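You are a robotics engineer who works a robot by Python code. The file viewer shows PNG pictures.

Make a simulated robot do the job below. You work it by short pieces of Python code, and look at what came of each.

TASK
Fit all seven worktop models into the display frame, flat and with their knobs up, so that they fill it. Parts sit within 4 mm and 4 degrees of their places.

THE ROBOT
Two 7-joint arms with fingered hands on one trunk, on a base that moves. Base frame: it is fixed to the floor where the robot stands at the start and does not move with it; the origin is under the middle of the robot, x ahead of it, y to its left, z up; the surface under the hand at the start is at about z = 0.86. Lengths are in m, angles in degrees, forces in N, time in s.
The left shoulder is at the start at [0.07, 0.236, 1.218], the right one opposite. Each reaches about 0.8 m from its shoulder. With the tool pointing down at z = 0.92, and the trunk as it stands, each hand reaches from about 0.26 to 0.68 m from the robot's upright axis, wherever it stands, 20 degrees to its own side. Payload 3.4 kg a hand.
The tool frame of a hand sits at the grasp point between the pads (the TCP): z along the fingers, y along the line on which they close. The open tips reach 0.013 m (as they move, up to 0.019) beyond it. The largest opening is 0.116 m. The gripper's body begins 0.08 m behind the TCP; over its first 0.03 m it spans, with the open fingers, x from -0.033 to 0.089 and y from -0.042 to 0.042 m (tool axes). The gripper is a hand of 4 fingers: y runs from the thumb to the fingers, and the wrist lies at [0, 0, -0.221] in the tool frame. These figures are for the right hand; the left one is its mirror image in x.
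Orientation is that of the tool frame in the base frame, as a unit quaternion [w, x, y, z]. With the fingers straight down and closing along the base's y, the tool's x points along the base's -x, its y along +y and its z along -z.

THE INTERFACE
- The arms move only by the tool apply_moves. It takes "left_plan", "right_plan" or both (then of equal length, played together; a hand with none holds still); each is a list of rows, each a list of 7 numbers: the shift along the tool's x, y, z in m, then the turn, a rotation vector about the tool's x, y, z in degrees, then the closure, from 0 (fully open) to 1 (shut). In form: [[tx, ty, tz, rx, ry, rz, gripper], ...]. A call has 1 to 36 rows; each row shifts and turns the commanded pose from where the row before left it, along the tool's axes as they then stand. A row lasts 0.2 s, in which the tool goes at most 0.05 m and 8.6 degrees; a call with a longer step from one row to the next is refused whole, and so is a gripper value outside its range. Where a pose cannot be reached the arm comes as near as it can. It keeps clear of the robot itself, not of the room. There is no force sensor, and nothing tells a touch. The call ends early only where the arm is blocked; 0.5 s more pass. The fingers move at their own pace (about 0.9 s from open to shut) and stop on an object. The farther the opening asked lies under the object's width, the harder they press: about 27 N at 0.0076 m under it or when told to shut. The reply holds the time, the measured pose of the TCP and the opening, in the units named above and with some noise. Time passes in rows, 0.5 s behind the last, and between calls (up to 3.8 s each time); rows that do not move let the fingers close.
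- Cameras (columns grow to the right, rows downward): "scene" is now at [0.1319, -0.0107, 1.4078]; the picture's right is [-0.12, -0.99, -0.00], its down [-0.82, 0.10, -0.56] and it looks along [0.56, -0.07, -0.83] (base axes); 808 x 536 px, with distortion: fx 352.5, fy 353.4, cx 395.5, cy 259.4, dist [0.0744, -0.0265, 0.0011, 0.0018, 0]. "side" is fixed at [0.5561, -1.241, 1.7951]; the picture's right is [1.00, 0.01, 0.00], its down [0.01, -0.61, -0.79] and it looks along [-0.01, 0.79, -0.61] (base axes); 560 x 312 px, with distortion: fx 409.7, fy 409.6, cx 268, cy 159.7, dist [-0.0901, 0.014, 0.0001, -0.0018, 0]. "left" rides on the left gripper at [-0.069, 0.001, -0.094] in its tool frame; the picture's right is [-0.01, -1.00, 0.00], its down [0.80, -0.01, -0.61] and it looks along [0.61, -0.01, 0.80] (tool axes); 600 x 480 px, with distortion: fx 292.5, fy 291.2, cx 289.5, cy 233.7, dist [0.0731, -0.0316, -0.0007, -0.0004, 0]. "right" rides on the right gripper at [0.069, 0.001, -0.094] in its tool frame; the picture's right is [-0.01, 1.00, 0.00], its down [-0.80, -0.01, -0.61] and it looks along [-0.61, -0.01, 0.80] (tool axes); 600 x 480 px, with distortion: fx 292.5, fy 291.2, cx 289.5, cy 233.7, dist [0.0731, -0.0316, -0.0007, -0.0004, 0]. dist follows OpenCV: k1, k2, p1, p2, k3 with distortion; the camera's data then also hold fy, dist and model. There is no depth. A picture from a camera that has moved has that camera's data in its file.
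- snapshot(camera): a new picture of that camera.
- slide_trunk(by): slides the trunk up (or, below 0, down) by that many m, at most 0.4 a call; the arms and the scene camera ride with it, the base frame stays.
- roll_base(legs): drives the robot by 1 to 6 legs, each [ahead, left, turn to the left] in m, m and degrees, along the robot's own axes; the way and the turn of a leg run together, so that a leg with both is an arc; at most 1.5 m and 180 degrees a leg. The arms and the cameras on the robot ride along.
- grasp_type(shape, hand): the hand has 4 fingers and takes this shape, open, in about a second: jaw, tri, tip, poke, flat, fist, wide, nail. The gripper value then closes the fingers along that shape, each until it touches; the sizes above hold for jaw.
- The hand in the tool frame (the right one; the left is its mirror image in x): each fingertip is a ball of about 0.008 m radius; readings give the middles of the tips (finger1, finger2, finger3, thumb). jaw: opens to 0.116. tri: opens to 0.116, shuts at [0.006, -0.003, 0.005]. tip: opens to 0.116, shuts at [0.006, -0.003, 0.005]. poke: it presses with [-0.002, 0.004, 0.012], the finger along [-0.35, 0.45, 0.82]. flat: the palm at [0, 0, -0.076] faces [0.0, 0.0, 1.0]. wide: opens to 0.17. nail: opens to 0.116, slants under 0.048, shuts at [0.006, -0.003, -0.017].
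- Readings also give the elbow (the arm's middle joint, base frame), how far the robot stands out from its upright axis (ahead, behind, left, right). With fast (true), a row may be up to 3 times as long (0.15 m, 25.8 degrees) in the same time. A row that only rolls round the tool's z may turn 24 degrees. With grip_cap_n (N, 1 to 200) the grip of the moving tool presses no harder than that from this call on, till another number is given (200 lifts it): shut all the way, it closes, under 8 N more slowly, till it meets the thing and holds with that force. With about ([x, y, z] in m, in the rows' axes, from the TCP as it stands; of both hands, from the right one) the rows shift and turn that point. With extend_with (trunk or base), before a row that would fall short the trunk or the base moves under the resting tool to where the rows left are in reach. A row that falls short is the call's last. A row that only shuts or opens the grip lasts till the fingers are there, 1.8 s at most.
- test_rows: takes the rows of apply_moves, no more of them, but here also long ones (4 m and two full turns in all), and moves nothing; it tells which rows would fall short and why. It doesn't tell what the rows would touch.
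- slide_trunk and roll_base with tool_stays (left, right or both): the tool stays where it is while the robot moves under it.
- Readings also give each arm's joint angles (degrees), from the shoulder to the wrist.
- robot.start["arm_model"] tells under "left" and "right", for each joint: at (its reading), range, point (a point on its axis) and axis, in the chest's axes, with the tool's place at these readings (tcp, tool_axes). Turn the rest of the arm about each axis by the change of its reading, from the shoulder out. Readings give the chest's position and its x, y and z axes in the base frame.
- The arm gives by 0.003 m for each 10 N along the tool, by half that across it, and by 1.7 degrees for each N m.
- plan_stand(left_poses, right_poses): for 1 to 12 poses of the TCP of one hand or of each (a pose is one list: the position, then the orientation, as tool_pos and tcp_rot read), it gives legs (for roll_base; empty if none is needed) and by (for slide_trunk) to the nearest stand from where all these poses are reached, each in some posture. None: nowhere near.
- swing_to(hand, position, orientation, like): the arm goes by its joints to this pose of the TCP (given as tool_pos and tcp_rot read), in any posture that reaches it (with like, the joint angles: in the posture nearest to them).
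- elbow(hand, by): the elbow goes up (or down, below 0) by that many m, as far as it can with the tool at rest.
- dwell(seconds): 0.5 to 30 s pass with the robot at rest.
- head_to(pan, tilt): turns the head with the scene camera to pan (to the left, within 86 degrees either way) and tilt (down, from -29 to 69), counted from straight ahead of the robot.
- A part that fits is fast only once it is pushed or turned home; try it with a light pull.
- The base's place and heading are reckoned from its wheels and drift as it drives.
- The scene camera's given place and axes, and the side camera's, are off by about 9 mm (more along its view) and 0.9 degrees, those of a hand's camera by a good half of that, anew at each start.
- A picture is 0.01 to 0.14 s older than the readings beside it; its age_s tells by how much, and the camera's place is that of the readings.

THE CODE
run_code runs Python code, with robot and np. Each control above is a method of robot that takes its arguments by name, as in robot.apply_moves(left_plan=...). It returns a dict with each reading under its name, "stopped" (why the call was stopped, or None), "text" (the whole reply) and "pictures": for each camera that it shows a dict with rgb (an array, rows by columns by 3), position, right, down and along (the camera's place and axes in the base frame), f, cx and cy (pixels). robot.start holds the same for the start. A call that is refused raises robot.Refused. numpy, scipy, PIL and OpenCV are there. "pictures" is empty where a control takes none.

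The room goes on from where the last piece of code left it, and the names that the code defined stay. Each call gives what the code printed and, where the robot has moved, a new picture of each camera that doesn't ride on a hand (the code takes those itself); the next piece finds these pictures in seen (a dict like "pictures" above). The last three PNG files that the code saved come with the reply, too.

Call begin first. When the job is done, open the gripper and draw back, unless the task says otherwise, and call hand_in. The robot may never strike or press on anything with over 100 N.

Request:
begin()

```text
The code runs in /workdir/runs/start0.
t: 0.0
left_tool_pos: [0.4649, 0.0945, 1.1513]
left_tcp_rot: [-0.001, -0.001, 1.0, 0.0]
left_gripper_width: 0.1158
left_shape: jaw
left_fingertips: [[-0.0192, 0.066, 0.0048], [0.0191, 0.0664, 0.0056], [0.0191, -0.0661, 0.0051], [-0.0187, -0.0663, 0.0046]]
left_joint angles: [95.8, 27.5, -69.7, 91.5, -83.9, 112.6, -23.9]
left_elbow: [0.323, 0.3371, 1.2548]
right_tool_pos: [0.4058, -0.3031, 1.1053]
right_tcp_rot: [-0.001, 0.0, 1.0, 0.0]
right_gripper_width: 0.1157
right_shape: jaw
right_fingertips: [[0.0189, 0.0661, 0.0054], [-0.02, 0.0658, 0.0054], [-0.0188, -0.066, 0.0057], [0.0184, -0.0655, 0.0055]]
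right_joint angles: [-18.6, 121.9, 27.2, 115.8, 119.4, -81.6, -53.5]
right_elbow: [0.1441, -0.4609, 1.3599]
trunk travel left (down, up): [-0.725, 0.215]
robot x, y, heading: [0.0035, -0.0002, -0.0]
stands out: [0.561, 0.263, 0.41, 0.54]
chest position: [0.0035, -0.0012, 1.2187]
chest axes: [[1.0, 0.0, -0.0026], [0.0, 1.0, 0.0008], [0.0026, -0.0008, 1.0]]
head pan, tilt: [-7.0, 55.6]
at 0 s; pictures: scene, side
```

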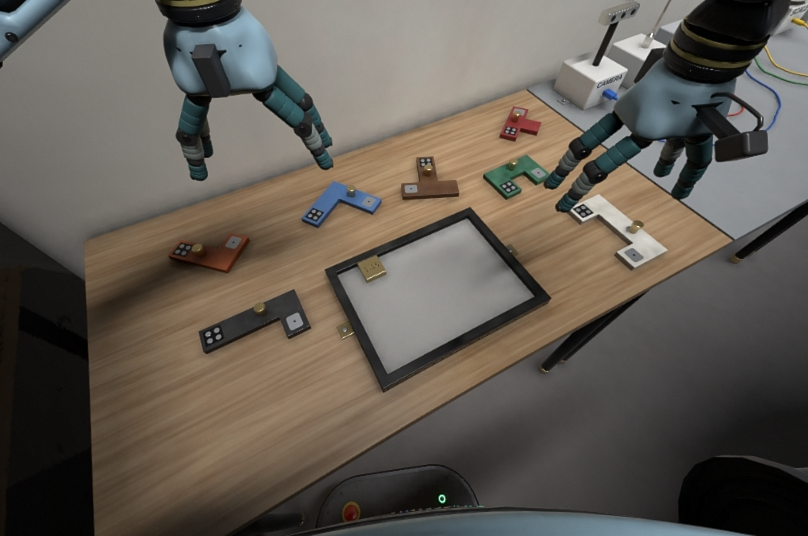

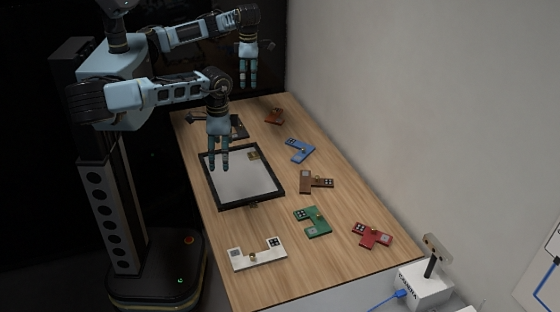

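```python
import cv2, json
from PIL import Image
def save(name,img,scale=1):
    im=Image.fromarray(img)
    if scale!=1: im=im.resize((int(im.width*scale),int(im.height*scale)),Image.LANCZOS)
    im.save(name)
print(robot.start.keys())
for k,v in robot.start['pictures'].items(): print(k,{a:b for a,b in v.items() if a!='rgb'})
sc=robot.start['pictures']['scene']
save('scene_big.png',sc['rgb'][80:420,150:700],3)
L=robot.snapshot(camera='left'); R=robot.snapshot(camera='right')
print(L['text'])
print({a:b for a,b in L['pictures']['left'].items() if a!='rgb'})
save('l.png',L['pictures']['left']['rgb'],2); save('r.png',R['pictures']['right']['rgb'],2)
print(robot.start['arm_model'])
```

```text
dict_keys(['stopped', 'text', 't', 'left_tool_pos', 'left_tcp_rot', 'left_gripper_width', 'left_shape', 'left_fingertips', 'left_joint angles', 'left_elbow', 'right_tool_pos', 'right_tcp_rot', 'right_gripper_width', 'right_shape', 'right_fingertips', 'right_joint angles', 'right_elbow', 'trunk travel left (down, up)', 'robot x, y, heading', 'stands out', 'chest position', 'chest axes', 'head pan, tilt', 'pictures', 'arm_model'])
scene {'position': array([ 0.1319, -0.0107,  1.4078]), 'right': array([-1.214e-01, -9.926e-01, -4.000e-04]), 'down': array([-0.8201,  0.1005, -0.5634]), 'along': array([ 0.5592, -0.068 , -0.8262]), 'f': 352.5, 'cx': 395.5, 'cy': 259.4, 'fy': 353.4, 'dist': array([ 0.0744, -0.0265,  0.0011,  0.0018,  0.    ]), 'model': 'radial', 'age_s': 0.047}
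right {'position': array([ 0.3369, -0.3016,  1.1981]), 'right': array([ 1.03e-02,  1.00e+00, -3.00e-04]), 'down': array([ 0.7958, -0.008 ,  0.6056]), 'along': array([ 0.6056, -0.0065, -0.7958]), 'f': 292.5, 'cx': 289.5, 'cy': 233.7, 'fy': 291.2, 'dist': array([ 0.0731, -0.0316, -0.0007, -0.0004,  0.    ]), 'model': 'radial', 'age_s': 0.05}
left {'position': array([0.5335, 0.0947, 1.2449]), 'right': array([ 7.8e-03, -1.0e+00, -5.0e-04]), 'down': array([-0.7946, -0.0066,  0.6071]), 'along': array([-0.6071, -0.0044, -0.7946]), 'f': 292.5, 'cx': 289.5, 'cy': 233.7, 'fy': 291.2, 'dist': array([ 0.0731, -0.0316, -0.0007, -0.0004,  0.    ]), 'model': 'radial', 'age_s': 0.053}
side {'position': array([ 0.5561, -1.241 ,  1.7951]), 'right': array([0.9999, 0.0106, 0.    ]), 'down': array([ 0.0064, -0.6088, -0.7933]), 'along': array([-0.0084,  0.7933, -0.6088]), 'f': 409.7, 'cx': 268.0, 'cy': 159.7, 'fy': 409.6, 'dist': array([-0.0901,  0.014 ,  0.0001, -0.0018,  0.    ]), 'model': 'radial', 'age_s': 0.02}
taken
{'position': array([0.5335, 0.0947, 1.2449]), 'right': array([ 7.8e-03, -1.0e+00, -5.0e-04]), 'down': array([-0.7946, -0.0066,  0.6071]), 'along': array([-0.6071, -0.0044, -0.7946]), 'f': 292.5, 'cx': 289.5, 'cy': 233.7, 'fy': 291.2, 'dist': array([ 0.0731, -0.0316, -0.0007, -0.0004,  0.    ]), 'model': 'radial', 'age_s': 0.053}
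{'left': {'at': [95.76, 27.48, -69.73, 91.46, -83.92, 112.62, -23.89], 'range': [[-66.0, 170.0], [-23.0, 147.0], [-147.0, 147.0], [2.0, 144.0], [-164.0, 164.0], [-115.0, 115.0], [-172.0, 172.0]], 'point': [[0.0668, 0.1701, 0.0001], [0.0668, 0.237, 0.0001], [0.1392, 0.2749, 0.0075], [0.3195, 0.3394, 0.0361], [0.3812, 0.2701, 0.0766], [0.4581, 0.096, 0.1566], [0.4583, 0.0959, 0.1016]], 'axis': [[0.0, -1.0, 0.0008], [-0.1029, 0.0008, 0.9947], [-0.8825, -0.4615, -0.091], [0.2555, -0.308, -0.9164], [-0.3723, 0.8435, -0.3873], [0.9143, 0.405, 0.0033], [-0.0042, 0.0012, 1.0]], 'slides': [False, False, False, False, False, False, False], 'tcp': [0.459, 0.0957, -0.0649], 'tool_axes': [[-1.0, 0.0, -0.0042], [0.0, 1.0, -0.0012], [0.0042, -0.0012, -1.0]]}, 'right': {'at': [-18.64, 121.94, 27.17, 115.85, 119.42, -81.65, -53.54], 'range': [[-66.0, 170.0], [-23.0, 147.0], [-147.0, 147.0], [2.0, 144.0], [-164.0, 164.0], [-115.0, 115.0], [-172.0, 172.0]], 'point': [[0.0668, -0.1683, 0.0004], [0.0668, -0.2352, 0.0004], [0.0806, -0.3048, 0.0417], [0.1404, -0.4602, 0.1403], [0.2342, -0.4221, 0.1405], [0.3986, -0.3009, 0.1111], [0.3989, -0.3009, 0.0561]], 'axis': [[0.0, -1.0, 0.0008], [-0.9484, 0.0002, 0.3171], [0.1677, -0.8483, 0.5023], [-0.1937, 0.4713, 0.8605], [0.7968, 0.5873, -0.1423], [0.5937, -0.8047, 0.0035], [0.0045, -0.001, -1.0]], 'slides': [False, False, False, False, False, False, False], 'tcp': [0.3996, -0.3011, -0.1103], 'tool_axes': [[-1.0, 0.0006, -0.0045], [0.0006, 1.0, -0.001], [0.0045, -0.001, -1.0]]}}
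at 0 s; pictures: scene_big.png, l.png, r.png
```

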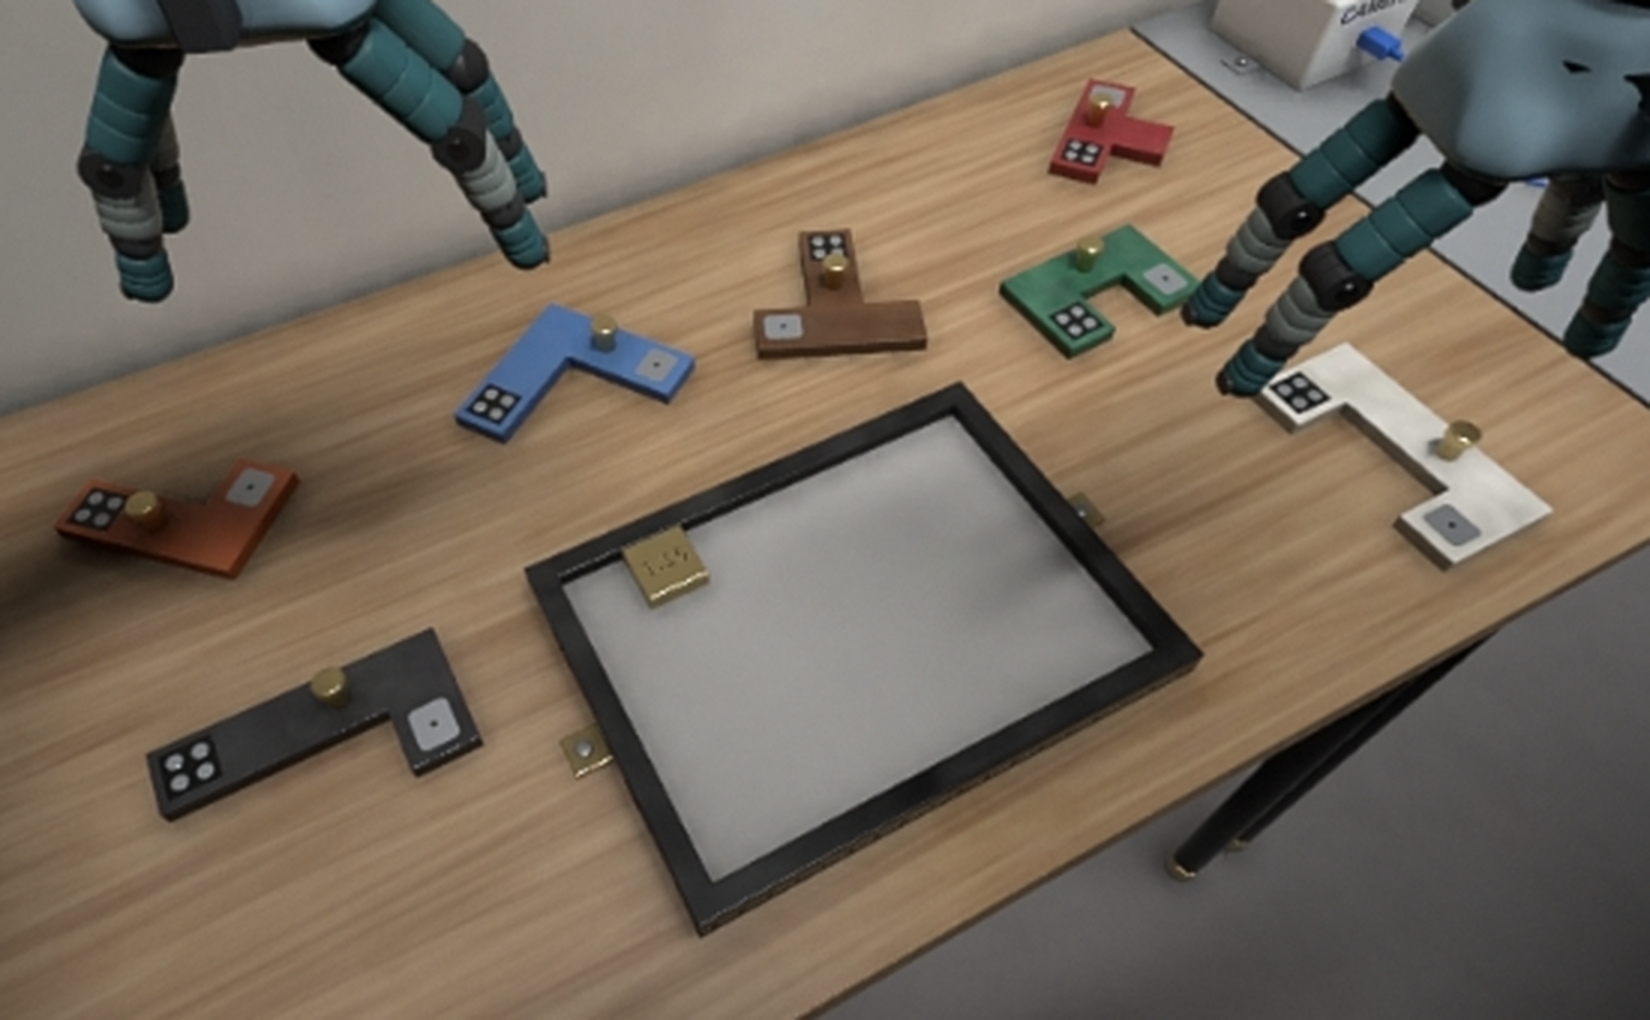

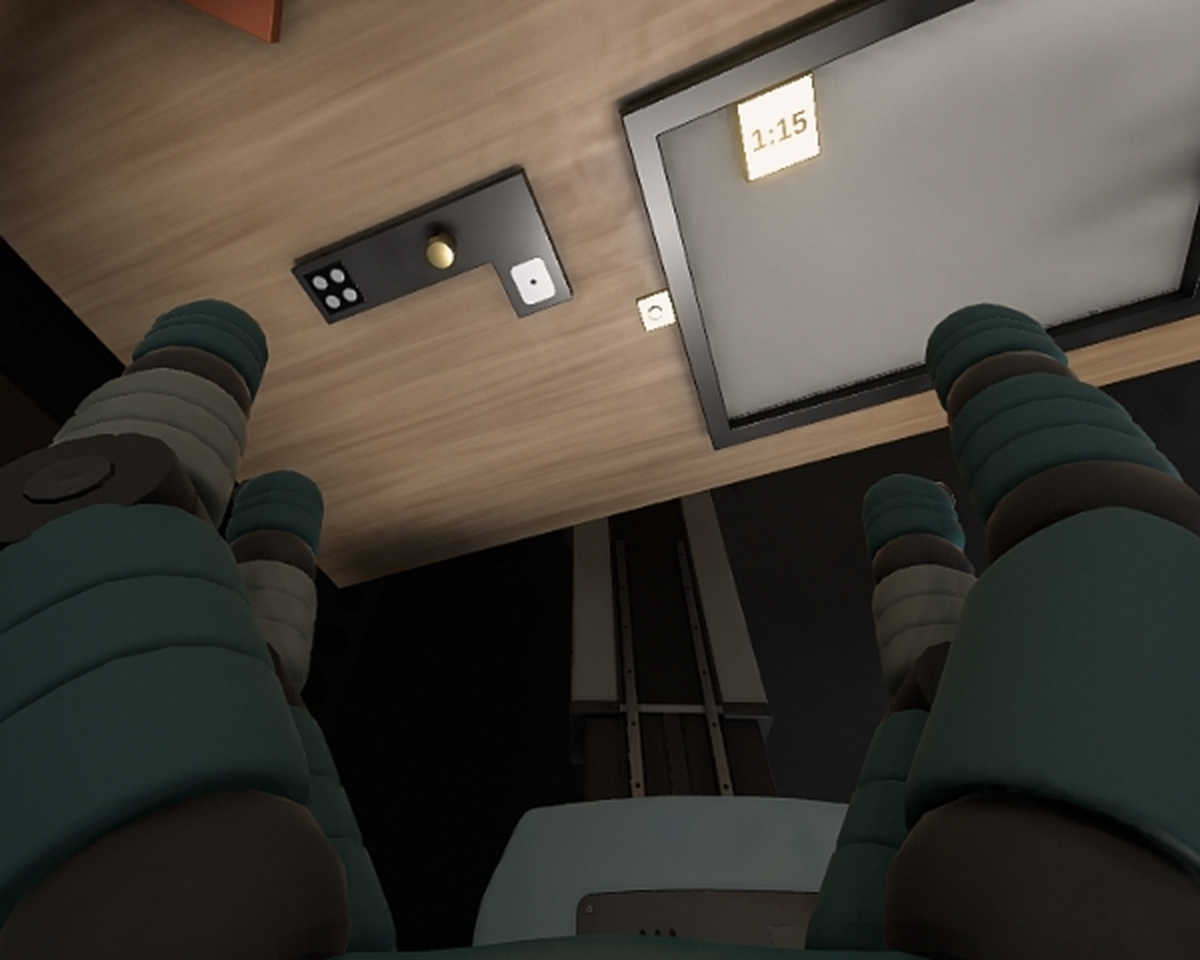

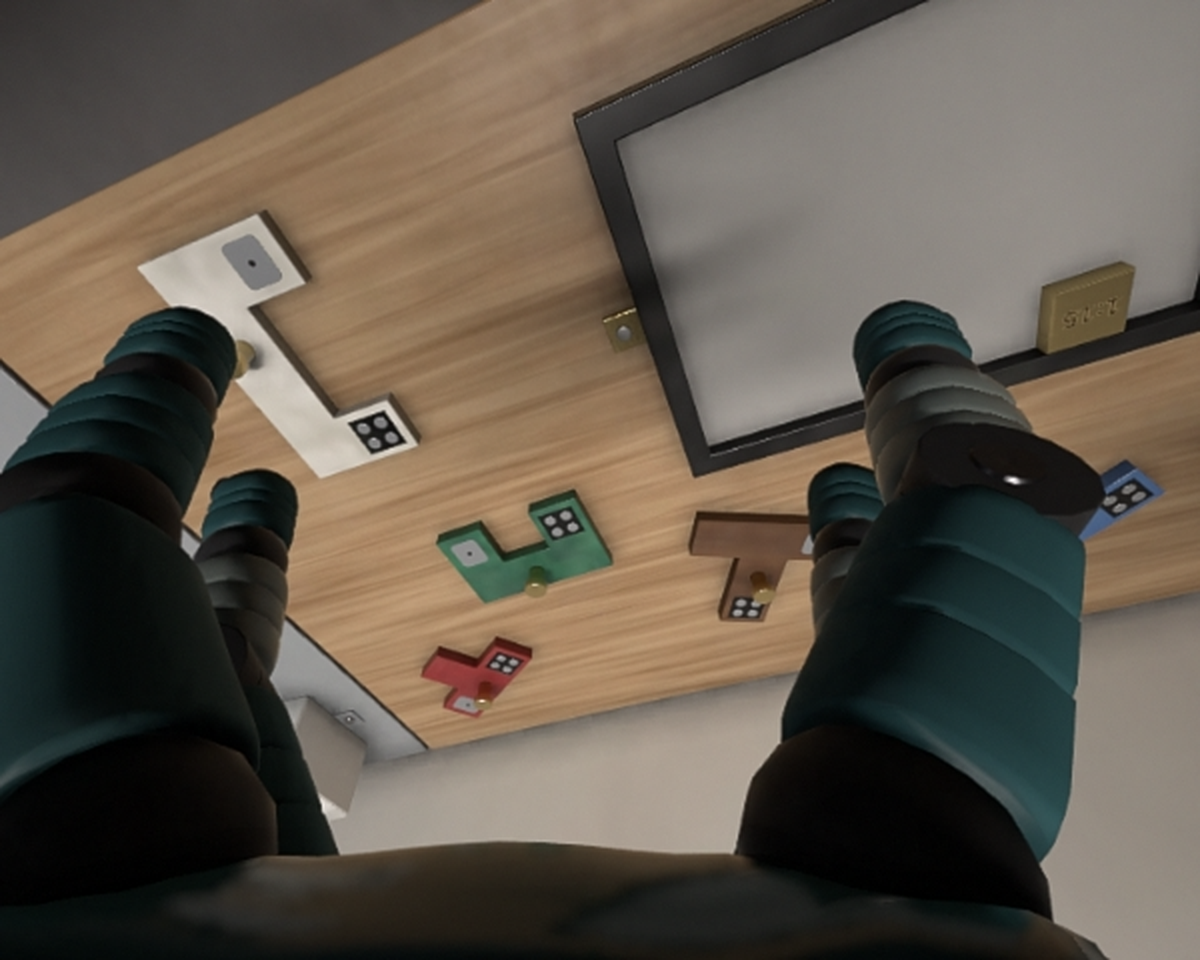

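```python
from scipy.spatial.transform import Rotation as Rot
def camR(c): 
    M=np.array([c['right'],c['down'],c['along']],float)
    U,S,Vt=np.linalg.svd(M); return U@Vt
def K(c): return np.array([[c['f'],0,c['cx']],[0,c.get('fy',c['f']),c['cy']],[0,0,1.]])
def proj(c,P):
    P=np.asarray(P,float); sh=P.shape[:-1]
    X=(P.reshape(-1,3)-c['position'])@camR(c).T
    x=X[:,0]/X[:,2]; y=X[:,1]/X[:,2]
    k1,k2,p1,p2,k3=c['dist']; r2=x*x+y*y
    r2c=np.minimum(r2,2.6)
    rad=1+k1*r2c+k2*r2c**2+k3*r2c**3
    xd=x*rad+2*p1*x*y+p2*(r2+2*x*x); yd=y*rad+p1*(r2+2*y*y)+2*p2*x*y
    u=np.stack([c['f']*xd+c['cx'],c['fy']*yd+c['cy']],-1)
    u[X[:,2]<=0.005]=-1e4
    return u.reshape(sh+(2,))
def ray(c,uv):
    uv=np.asarray(uv,float).reshape(-1,1,2)
    n=cv2.undistortPointsIter(uv,K(c),np.array(c['dist']),None,None,(3,100,1e-9)).reshape(-1,2)
    d=np.c_[n,np.ones(len(n))]@camR(c)
    return d/np.linalg.norm(d,axis=1,keepdims=True)
def onplane(c,uv,z):
    d=ray(c,uv); t=(z-c['position'][2])/d[:,2]
    return c['position']+d*t[:,None]
def rect(c,z,xr,yr,res=0.001,grid=True):
    # picture up = +x, left = +y
    xs=np.arange(xr[1],xr[0],-res); ys=np.arange(yr[1],yr[0],-res)
    X,Y=np.meshgrid(xs,ys,indexing='ij')
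    u=proj(c,np.stack([X,Y,np.full_like(X,z)],-1)).astype(np.float32)
    im=cv2.remap(c['rgb'],u[...,0],u[...,1],cv2.INTER_CUBIC)
    if grid:
        im=im.copy()
        st=0.05
        for x in np.arange(np.ceil(xr[0]/st)*st,xr[1],st):
            r=int(round((xr[1]-x)/res)); cv2.line(im,(0,r),(12,r),(255,255,0),1); cv2.putText(im,'%.2f'%x,(14,r+4),0,0.4,(255,255,0),1)
            for y in np.arange(np.ceil(yr[0]/st)*st,yr[1],st):
                cc=int(round((yr[1]-y)/res)); cv2.circle(im,(cc,r),1,(255,255,0),-1)
        for y in np.arange(np.ceil(yr[0]/st)*st,yr[1],st):
            cc=int(round((yr[1]-y)/res)); cv2.line(im,(cc,0),(cc,12),(255,255,0),1); cv2.putText(im,'%.2f'%y,(cc-15,24),0,0.4,(255,255,0),1)
    return im
save('a.png',rect(sc,0.87,(0.2,0.95),(-0.7,0.5),0.0008))
save('b.png',rect(R['pictures']['right'],0.87,(0.2,0.95),(-0.7,0.5),0.0008))
save('c.png',rect(L['pictures']['left'],0.87,(0.2,0.95),(-0.7,0.5),0.0008))
```

```text
at 0 s; pictures: a.png, b.png, c.png
```

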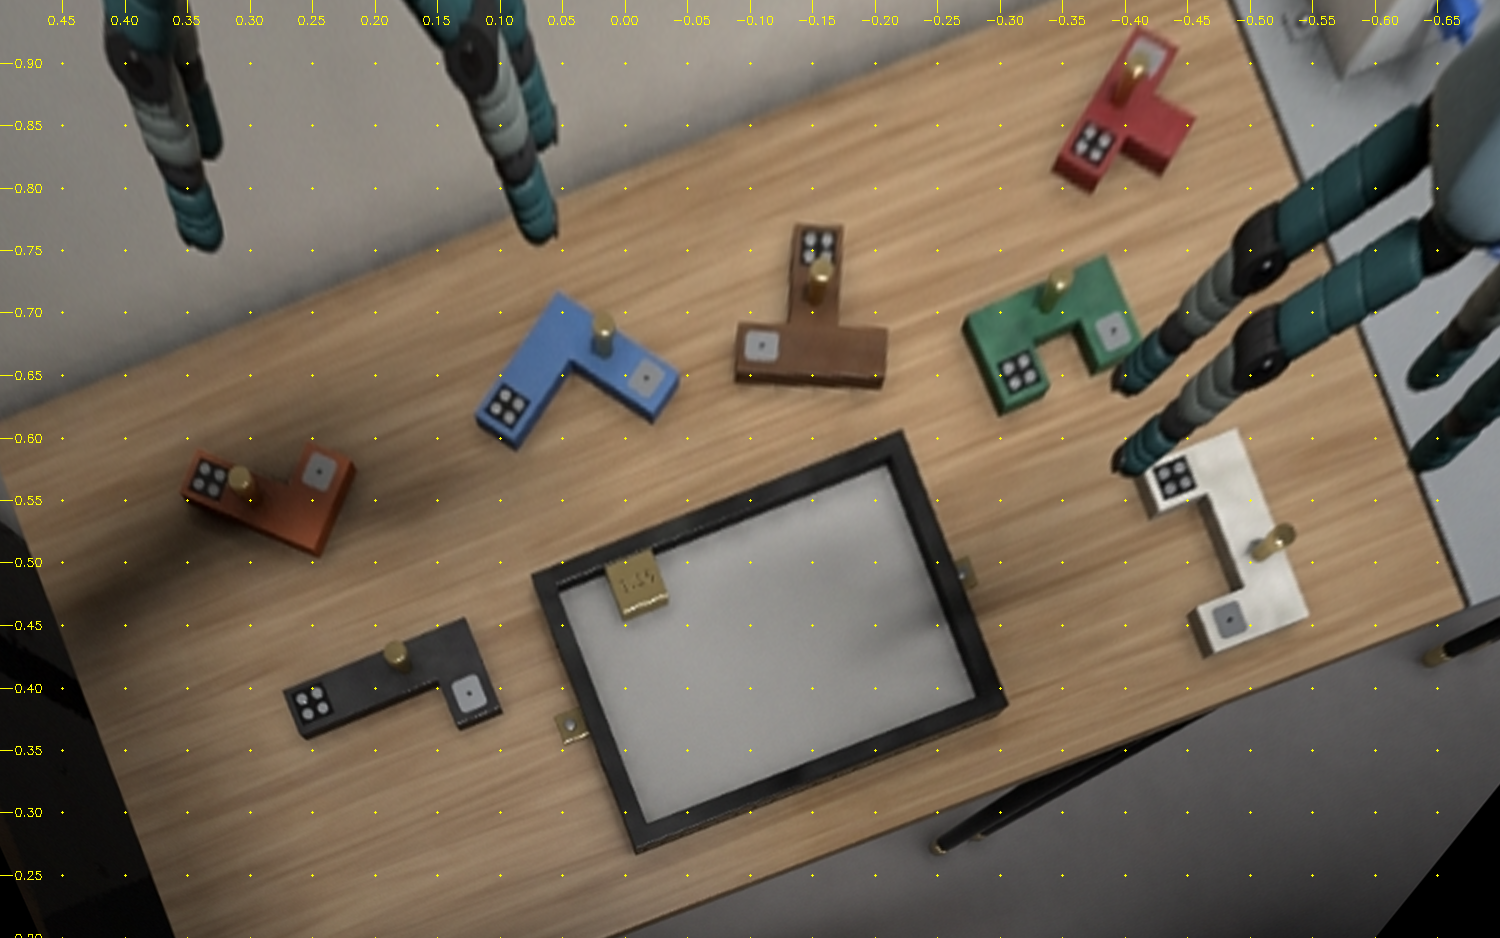

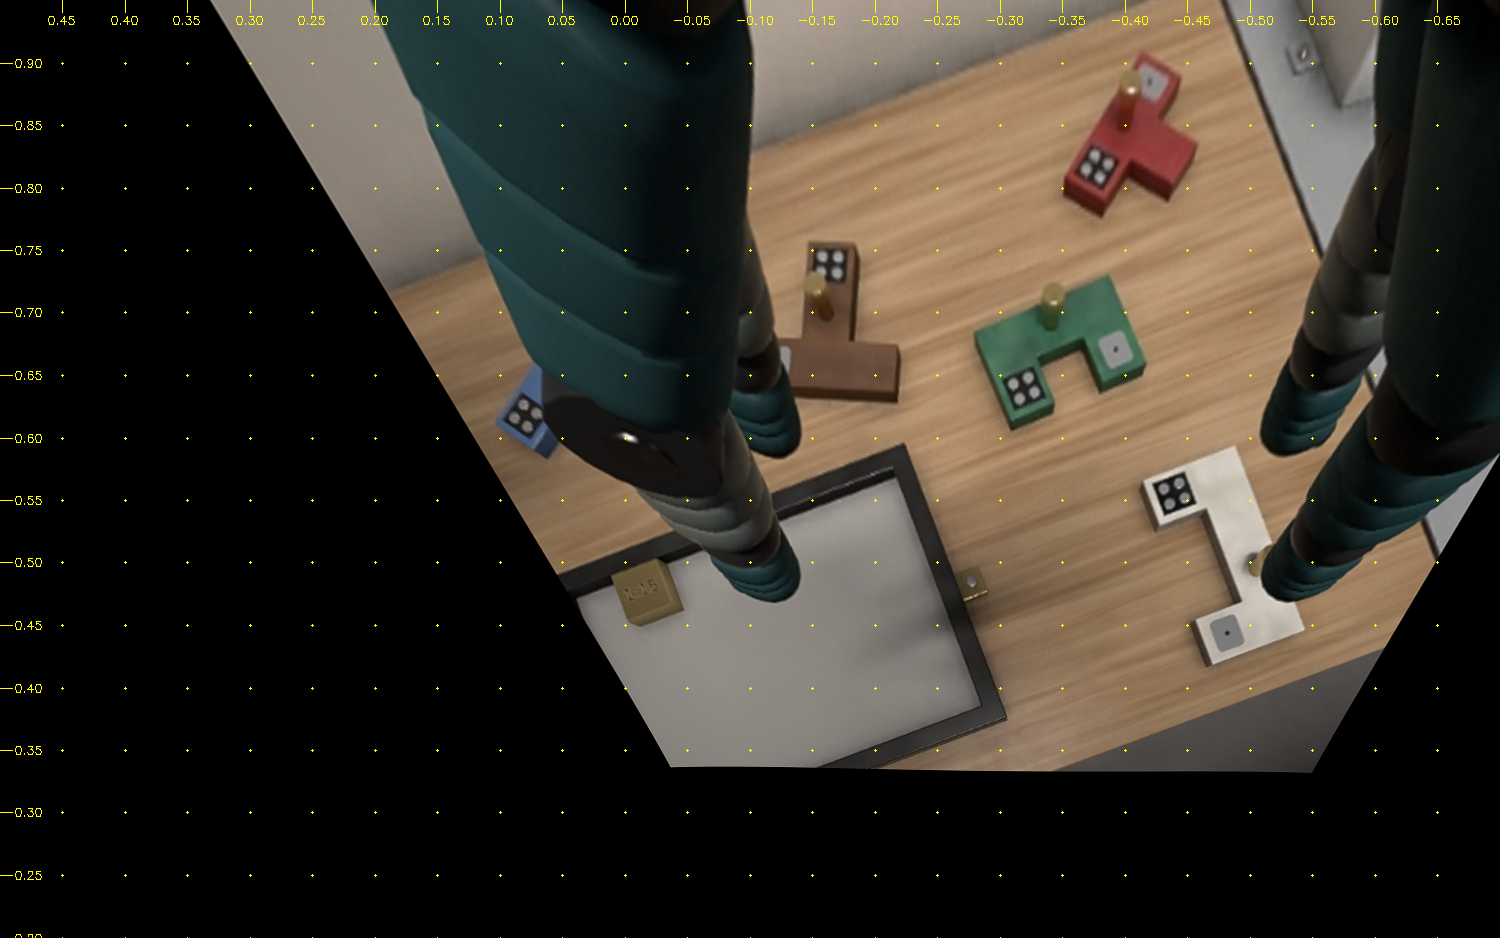

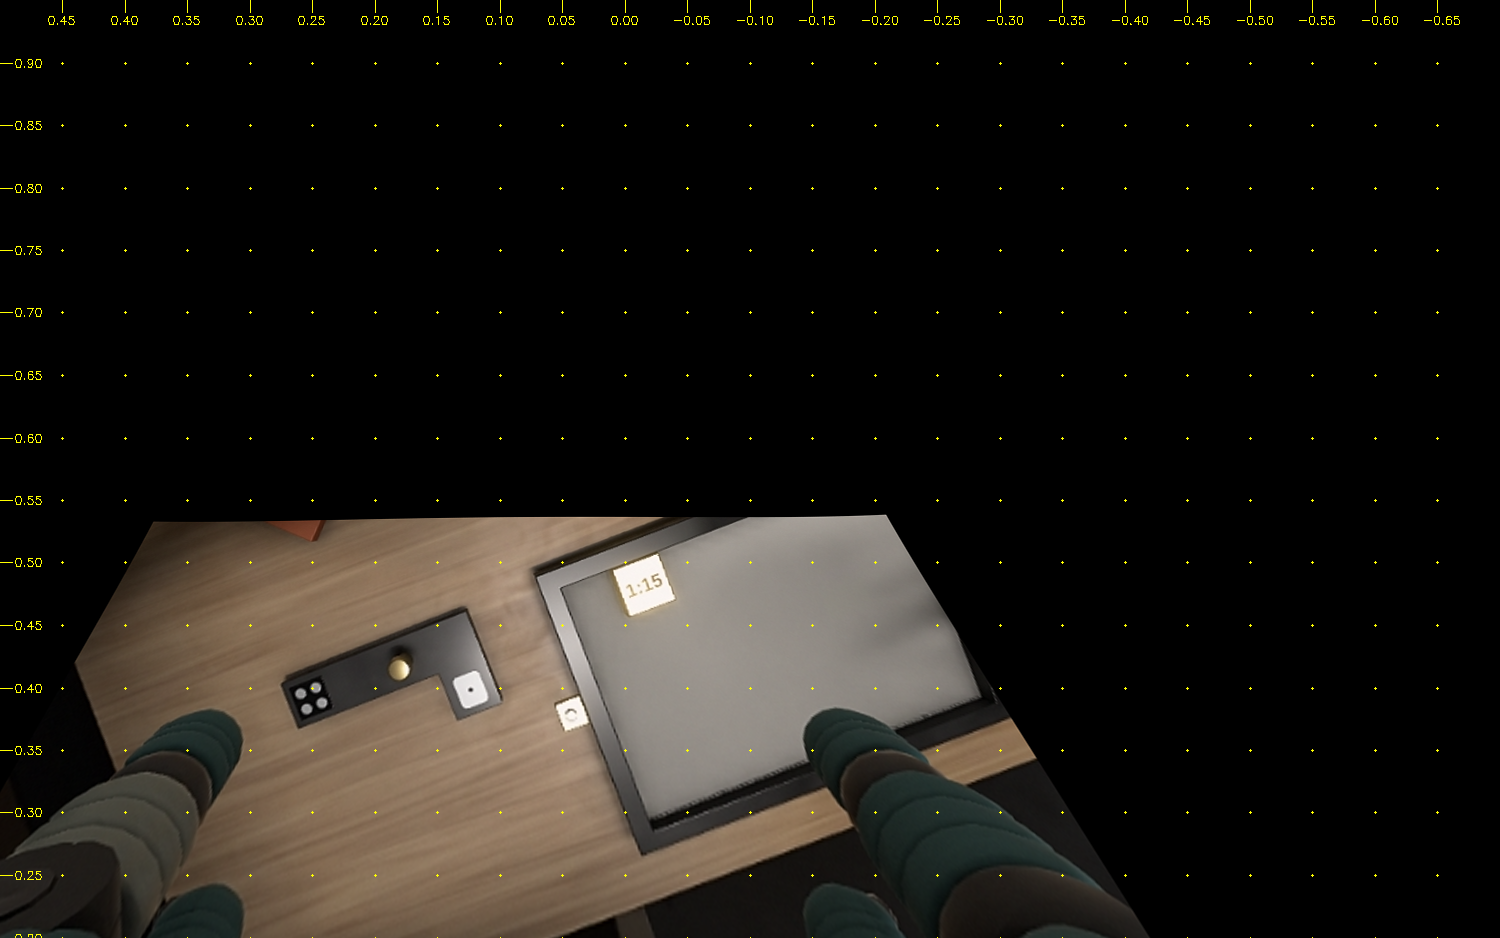

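```python
shapes={'black':[(0,0),(0,1),(0,2),(0,3),(1,3)],
'orange':[(1,0),(1,1),(1,2),(0,2)],
'blue':[(0,0),(0,1),(0,2),(1,0),(2,0)],
'brown':[(2,0),(2,1),(2,2),(1,1),(0,1)],
'green':[(0,0),(0,1),(0,2),(1,0),(1,2)],
'red':[(0,0),(1,0),(2,0),(1,1)],
'white':[(0,0),(0,1),(1,1),(2,1),(3,1),(3,0)]}
def rots(s):
    out=[]
    for k in range(4):
        m=min(s); out.append((k,sorted((r-m[0],c-m[1]) for r,c in s)))
        s=[(-c,r) for r,c in s]  # ccw seen from above
    return out
sols=[]
def solve(free,left,cur):
    if not left: sols.append(dict(cur)); return
    p=min(free)
    for n in left:
        for k,s in rots(shapes[n]):
            cs={(p[0]+r,p[1]+c) for r,c in s}
            if cs<=free: solve(free-cs,[m for m in left if m!=n],cur+[(n,(k,cs))])
solve({(r,c) for r in range(5) for c in range(7)}-{(0,1)},list(shapes),[])
print(len(sols))
sym=dict(black='K',orange='O',blue='B',brown='T',green='G',red='R',white='W')
for s in sols:
    g=[['#']*7 for _ in range(5)]
    for n,(k,cs) in s.items():
        for r,c in cs: g[r][c]=sym[n]
    print('\n'.join(' '.join(r) for r in g),{n:v[0] for n,v in s.items()}); print()
```

```text
1
O # T T T R K
O G G T R R K
O O G T B R K
W G G W B K K
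W W W W B B B {'orange': 3, 'brown': 2, 'red': 2, 'black': 3, 'green': 3, 'blue': 1, 'white': 3}

at 0 s; pictures: none, as the robot has not moved
```

```python
SOL=sols[0]
ST={'last':robot.start}
GR={'left':0.0,'right':0.0}
def upd(r):
    if 'right_tool_pos' in r: ST['last']=r
    if r.get('stopped'): print('STOPPED:',r['stopped'])
    return r
def q2R(q): return Rot.from_quat([q[1],q[2],q[3],q[0]]).as_matrix()
def R2q(M):
    q=Rot.from_matrix(M).as_quat(); return [q[3],q[0],q[1],q[2]]
def pose(h,r=None):
    r=r or ST['last']; return np.array(r[h+'_tool_pos'],float),q2R(r[h+'_tcp_rot'])
def grip(h,g,n=1,**kw):
    GR[h]=g
    return upd(robot.apply_moves(**{h+'_plan':[[0,0,0,0,0,0,g]]*n},**kw))
r=upd(robot.grasp_type(shape='tri',hand='right')); print(r['text'])
ims=[]
for g in (0,0.5,0.7,0.85):
    r=grip('right',g); print(g,r['right_gripper_width'],r['right_fingertips'],list(r['pictures']))
    ims.append(robot.snapshot(camera='right')['pictures']['right']['rgb'])
save('a.png',np.vstack([np.hstack(ims[:2]),np.hstack(ims[2:])]))
r=upd(robot.grasp_type(shape='tip',hand='right'))
ims=[]
for g in (0,0.5,0.7,0.85):
    r=grip('right',g); print(g,r['right_gripper_width'],r['right_fingertips'])
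    ims.append(robot.snapshot(camera='right')['pictures']['right']['rgb'])
save('b.png',np.vstack([np.hstack(ims[:2]),np.hstack(ims[2:])]))
print(r['text'])
```

```text
t: 0.9
left_tool_pos: [0.4653, 0.0947, 1.1508]
left_tcp_rot: [-0.001, -0.001, 1.0, 0.001]
left_gripper_width: 0.1158
left_shape: jaw
left_fingertips: [[-0.0192, 0.066, 0.0048], [0.0191, 0.0664, 0.0056], [0.0191, -0.0661, 0.0051], [-0.0187, -0.0663, 0.0046]]
left_joint angles: [95.7, 27.4, -69.8, 91.3, -84.0, 112.6, -24.0]
left_elbow: [0.323, 0.3371, 1.2548]
right_tool_pos: [0.4062, -0.3028, 1.1055]
right_tcp_rot: [-0.002, 0.0, 1.0, 0.0]
right_gripper_width: 0.1157
right_shape: tri
right_fingertips: [[0.0189, 0.0661, 0.0054], [-0.02, 0.0658, 0.0054], [-0.0188, -0.066, 0.0057], [0.0184, -0.0655, 0.0055]]
right_joint angles: [-18.8, 122.1, 27.3, 115.7, 119.6, -81.6, -53.6]
right_elbow: [0.1441, -0.4609, 1.3599]
trunk travel left (down, up): [-0.725, 0.215]
robot x, y, heading: [0.0035, -0.0002, -0.0]
stands out: [0.561, 0.263, 0.409, 0.539]
chest position: [0.0035, -0.0012, 1.2187]
chest axes: [[1.0, 0.0, -0.0026], [0.0, 1.0, 0.0008], [0.0026, -0.0008, 1.0]]
head pan, tilt: [-7.0, 55.6]
0 0.1157 [[0.0189, 0.0661, 0.0054], [-0.02, 0.0658, 0.0054], [-0.0188, -0.066, 0.0057], [0.0184, -0.0655, 0.0055]] []
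0.5 0.0498 [[0.0185, 0.0322, 0.0053], [-0.019, 0.0321, 0.0051], [-0.0192, -0.0321, 0.0052], [0.0195, -0.0327, 0.0038]] []
0.7 0.0337 [[0.0193, 0.0251, 0.005], [-0.0194, 0.0253, 0.0053], [-0.0189, -0.0251, 0.0045], [0.0188, -0.0249, 0.0055]] []
0.85 0.017 [[0.0188, 0.016, 0.0045], [-0.0183, 0.0161, 0.0048], [-0.0187, -0.0153, 0.0055], [0.019, -0.0163, 0.0055]] []
0 0.1148 [[0.0191, 0.0657, 0.0048], [-0.0189, 0.066, 0.0048], [-0.0195, -0.066, 0.0056], [0.0188, -0.066, 0.0047]]
0.5 0.0566 [[0.0186, 0.035, 0.0048], [-0.0194, 0.0357, 0.0048], [-0.0187, -0.0366, 0.0046], [0.0194, -0.0375, 0.0043]]
0.7 0.0345 [[0.0194, 0.0253, 0.0052], [-0.0184, 0.0243, 0.0054], [-0.0191, -0.0253, 0.0049], [0.0184, -0.025, 0.0048]]
0.85 0.0188 [[0.0189, 0.0168, 0.004], [-0.0187, 0.016, 0.0039], [-0.0191, -0.016, 0.0043], [0.0185, -0.0173, 0.0042]]
t: 12.3
left_tool_pos: [0.4653, 0.0947, 1.1508]
left_tcp_rot: [-0.001, -0.001, 1.0, 0.001]
left_gripper_width: 0.1158
left_shape: jaw
left_fingertips: [[-0.0192, 0.066, 0.0048], [0.0191, 0.0664, 0.0056], [0.0191, -0.0661, 0.0051], [-0.0187, -0.0663, 0.0046]]
left_joint angles: [95.7, 27.4, -69.8, 91.3, -84.0, 112.6, -24.0]
left_elbow: [0.323, 0.3371, 1.2548]
right_tool_pos: [0.4042, -0.3025, 1.1061]
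right_tcp_rot: [-0.002, 0.0, 1.0, 0.0]
right_gripper_width: 0.0188
right_shape: tip
right_fingertips: [[0.0189, 0.0168, 0.004], [-0.0187, 0.016, 0.0039], [-0.0191, -0.016, 0.0043], [0.0185, -0.0173, 0.0042]]
right_joint angles: [-18.5, 121.9, 27.2, 116.0, 119.5, -81.8, -53.4]
right_elbow: [0.1433, -0.4612, 1.3573]
right joints allow a turn about the tool's z of: [240.0, -120.0]
trunk travel left (down, up): [-0.725, 0.215]
robot x, y, heading: [0.0035, -0.0002, -0.0]
stands out: [0.561, 0.263, 0.409, 0.54]
chest position: [0.0035, -0.0012, 1.2187]
chest axes: [[1.0, 0.0, -0.0026], [0.0, 1.0, 0.0008], [0.0026, -0.0008, 1.0]]
head pan, tilt: [-7.0, 55.6]
at 12 s; pictures: scene, side, a.png, b.png
```

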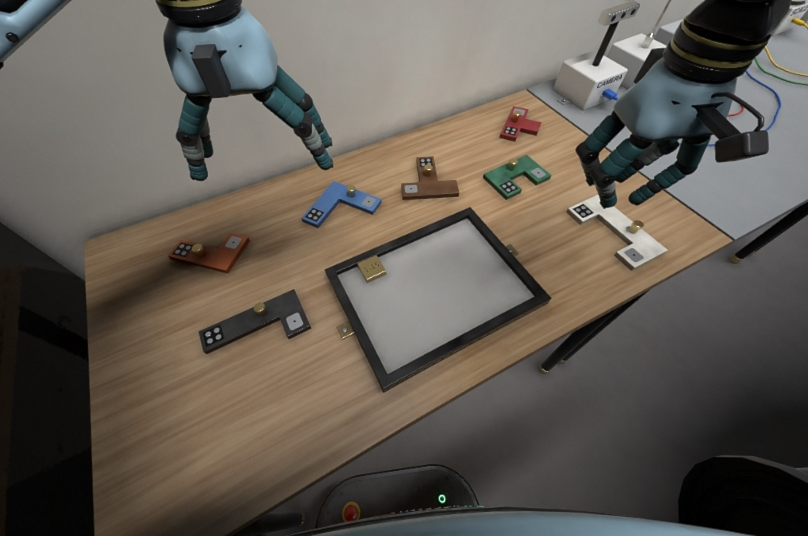

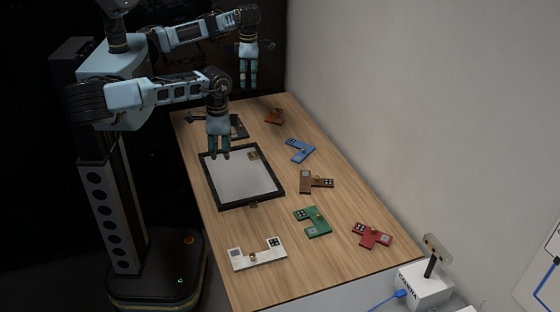

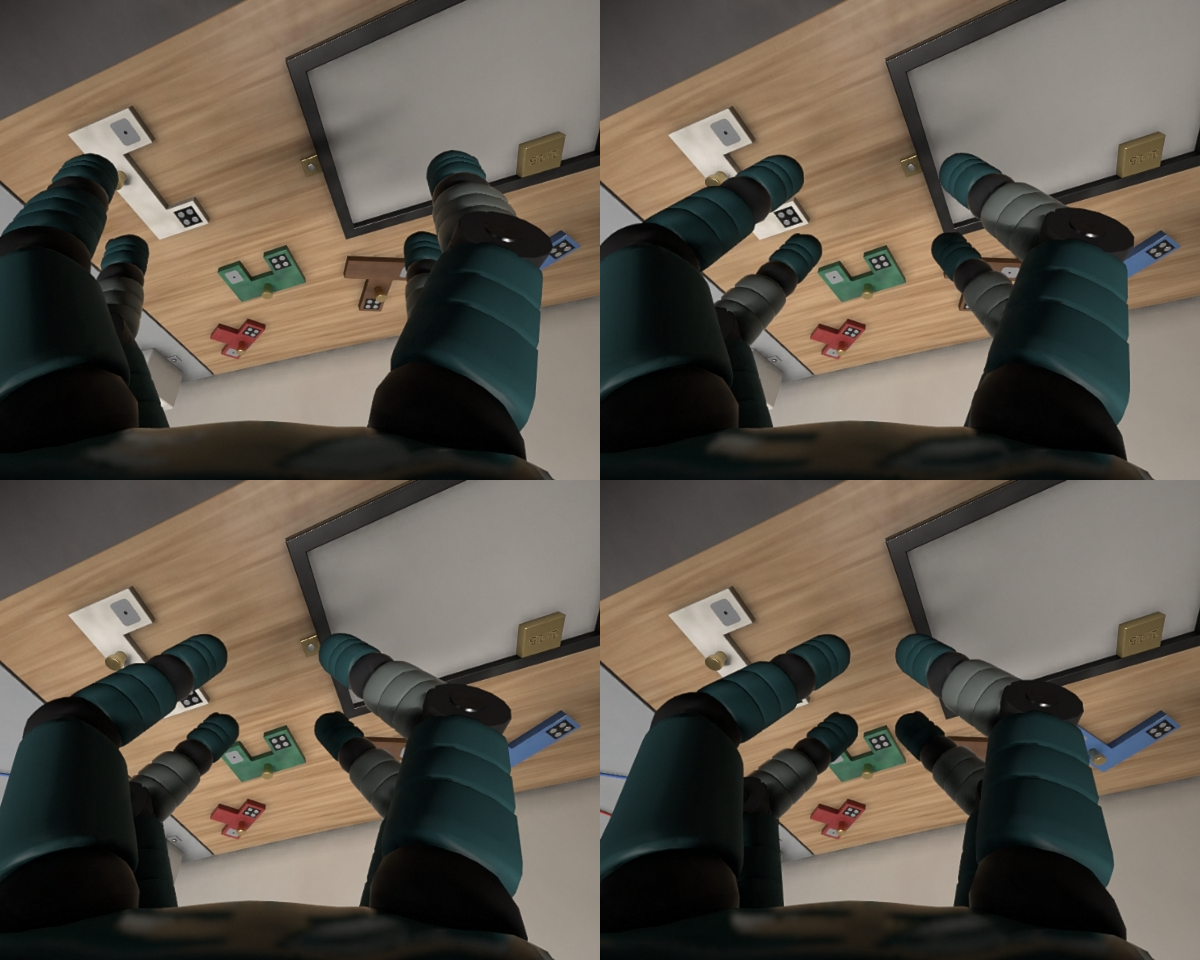

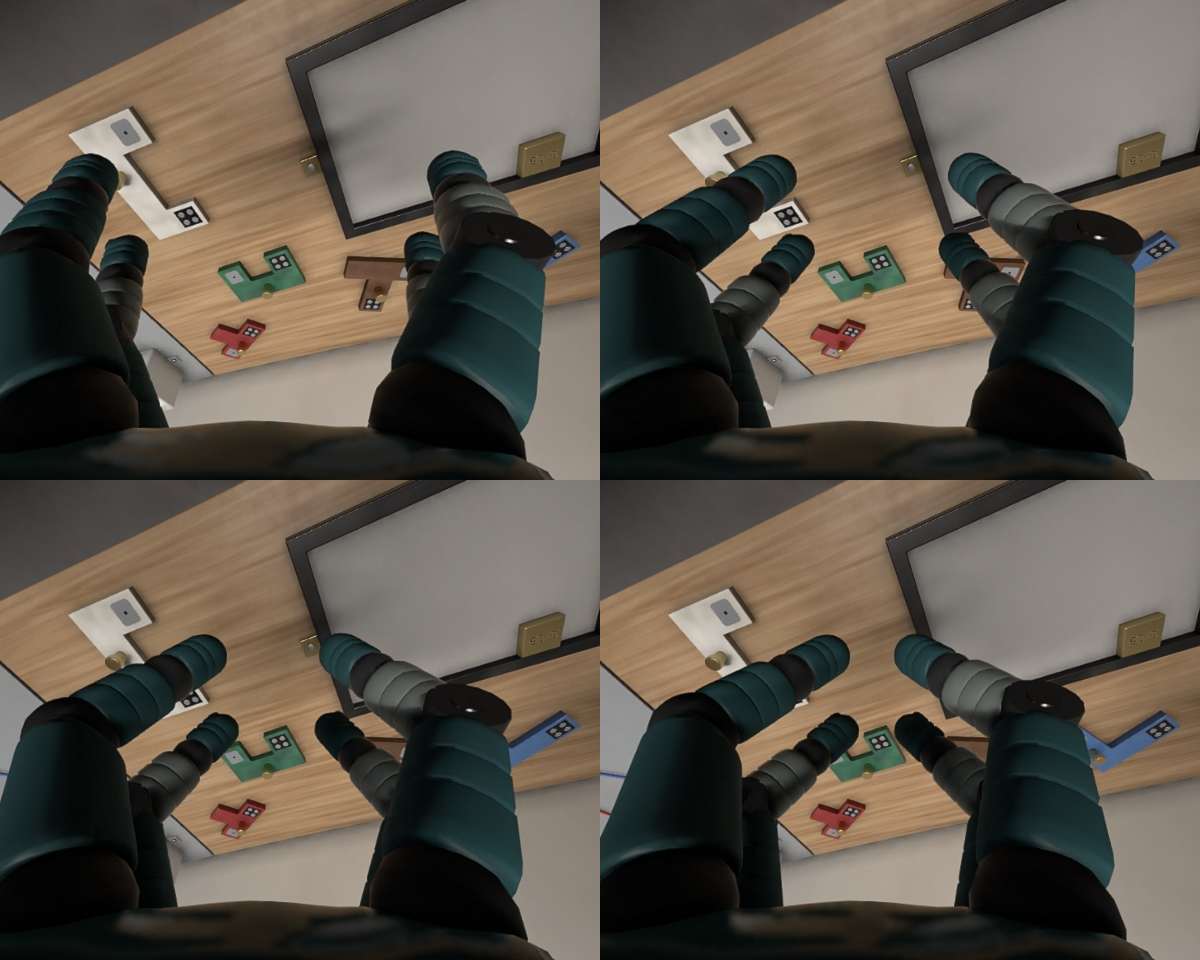

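```python
def Rdown(yaw,tilt=0):
    # tool straight down; yaw (deg) ccw from the start orientation; tilt about tool y
    return Rot.from_euler('z',yaw,degrees=True).as_matrix()@np.diag([-1.,1,-1])@Rot.from_euler('y',tilt,degrees=True).as_matrix()
def yaw_of(M): return np.degrees(np.arctan2(-M[0,1],M[1,1]))
def rows_to(p0,R0,p1,R1,g,step=0.035,ang=7.5,nmin=1,rv=None):
    if rv is None: rv=Rot.from_matrix(R0.T@R1).as_rotvec()
    n=max(nmin,int(np.ceil(np.linalg.norm(p1-p0)/step)),int(np.ceil(np.degrees(np.linalg.norm(rv))/ang)))
    rows=[];Rc=R0.copy()
    for i in range(n):
        rows.append([*(Rc.T@((p1-p0)/n)),*np.degrees(rv/n),g])
        Rc=Rc@Rot.from_rotvec(rv/n).as_matrix()
    return [[float(x) for x in r] for r in rows]
def move(h,p1,R1=None,g=None,step=0.035,ang=7.5,nmin=1,test=True,verbose=True,**kw):
    p0,R0=pose(h); p1=np.array(p1,float)
    if R1 is None: R1=R0
    if g is None: g=GR[h]
    rows=rows_to(p0,R0,p1,R1,g,step,ang,nmin)
    GR[h]=g
    for i in range(0,len(rows),36):
        r=upd(robot.apply_moves(**{h+'_plan':rows[i:i+36]},**kw))
        if r.get('stopped'): break
    p,Rm=pose(h)
    if verbose: print(h,'at',p.round(4),'err mm',((p-p1)*1000).round(1),'deg',np.degrees(Rot.from_matrix(Rm@R1.T).as_rotvec()).round(2))
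    return r
def trial(h,p1,R1):
    p0,R0=pose(h)
    rv=Rot.from_matrix(R0.T@R1).as_rotvec()
    return robot.test_rows(**{h+'_plan':rows_to(p0,R0,np.array(p1,float),R1,GR[h],0.045,8.4)})
PICS=[]
def snap(h,tag=''):
    s=robot.snapshot(camera=h); c=dict(s['pictures'][h]); c['cam']=h; c['tag']=tag; c['state']={k:v for k,v in ST['last'].items() if k!='pictures'}; c['id']=len(PICS)
    PICS.append(c); return c
r=upd(robot.grasp_type(shape='jaw',hand='right')); GR['right']=0
for i in range(4):
    r=upd(robot.dwell(seconds=0.5)); c=snap('right'); print(r['right_tool_pos'],r['right_tcp_rot'],c['position'],c['along'],c['right'])
for i in range(3):
    r=grip('right',0); print(r['right_tool_pos'],r['right_tcp_rot'])
print(robot.snapshot(camera='right').keys())
print(trial('right',[0.48,-0.49,0.96],Rdown(0))['text'])
```

```text
[0.4042, -0.3025, 1.1061] [-0.002, 0.0, 1.0, 0.0] [ 0.3349 -0.301   1.1988] [ 0.6051 -0.0051 -0.7961] [0.0102 1.     0.0014]
[0.4042, -0.3025, 1.1061] [-0.002, 0.0, 1.0, 0.0] [ 0.3349 -0.301   1.1988] [ 0.6051 -0.0051 -0.7961] [0.0101 1.     0.0014]
[0.4042, -0.3025, 1.1061] [-0.002, 0.0, 1.0, 0.0] [ 0.3349 -0.301   1.1988] [ 0.605  -0.0051 -0.7962] [0.0102 1.     0.0014]
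[0.4042, -0.3025, 1.1061] [-0.002, 0.0, 1.0, 0.0] [ 0.3349 -0.301   1.1988] [ 0.6051 -0.0051 -0.7961] [0.0101 1.     0.0014]
[0.4042, -0.3025, 1.1061] [-0.002, 0.0, 1.0, 0.0]
[0.4042, -0.3025, 1.1061] [-0.002, 0.0, 1.0, 0.0]
[0.4042, -0.3025, 1.1061] [-0.002, 0.0, 1.0, 0.0]
dict_keys(['stopped', 'text', 'taken', 'pictures'])
every row is in reach
right fingertips at the last pose, as now bent (base frame): [[0.461, -0.423, 0.955], [0.499, -0.423, 0.956], [0.499, -0.555, 0.956], [0.461, -0.555, 0.956]]
at 16 s; pictures: scene, side
```

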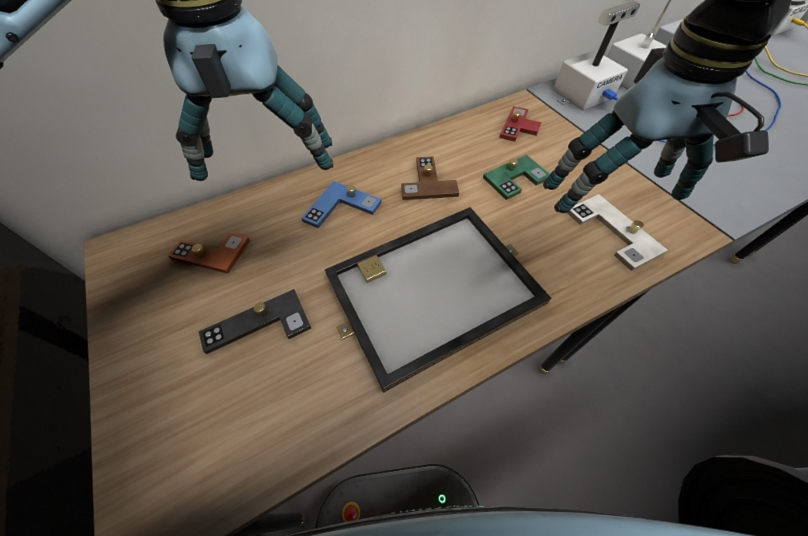

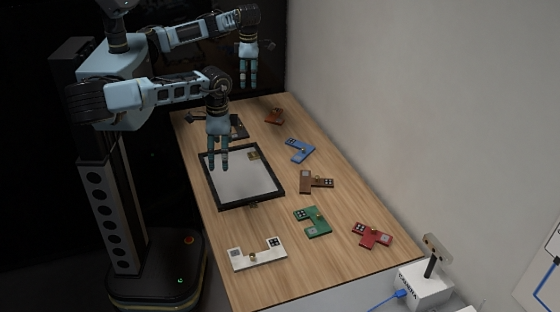

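```python
TH=np.radians(20.5); Tm=np.array([[np.cos(TH),np.sin(TH)],[-np.sin(TH),np.cos(TH)]])
for uv in [(544,372),(736,261),(565,361),(430,466),(325,500),(475,495)]:
    for z in (0,0.25):
        p=onplane(sc,[uv],z)[0]; print(uv,z,p.round(3),(Tm@p[:2]).round(3))
sd=seen['side']; save('a.png',sd['rgb'],3)
r=upd(robot.head_to(pan=-50,tilt=69)); save('b.png',r['pictures']['scene']['rgb'],1.5)
r=upd(robot.head_to(pan=20,tilt=69))
```

```text
(544, 372) 0 [ 0.488 -0.637  0.   ] [ 0.234 -0.768]
(544, 372) 0.25 [ 0.425 -0.526  0.25 ] [ 0.213 -0.641]
(736, 261) 0 [ 0.887 -1.679  0.   ] [ 0.243 -1.883]
(736, 261) 0.25 [ 0.753 -1.383  0.25 ] [ 0.221 -1.559]
(565, 361) 0 [ 0.521 -0.734  0.   ] [ 0.23 -0.87]
(565, 361) 0.25 [ 0.452 -0.606  0.25 ] [ 0.211 -0.726]
(430, 466) 0 [ 0.23  -0.139  0.   ] [ 0.166 -0.211]
(430, 466) 0.25 [ 0.212 -0.117  0.25 ] [ 0.158 -0.184]
(325, 500) 0 [0.18  0.215 0.   ] [0.244 0.138]
(325, 500) 0.25 [0.172 0.175 0.25 ] [0.222 0.103]
(475, 495) 0 [ 0.135 -0.27   0.   ] [ 0.032 -0.301]
(475, 495) 0.25 [ 0.135 -0.224  0.25 ] [ 0.048 -0.257]
Traceback (most recent call last):
  File "code6", line 7, in <module>
    r=upd(robot.head_to(pan=-50,tilt=69)); save('b.png',r['pictures']['scene']['rgb'],1.5)
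                                                        ~~~~~~~~~~~~~^^^^^^^^^
KeyError: 'scene'
at 18 s; pictures: scene, side, a.png
```

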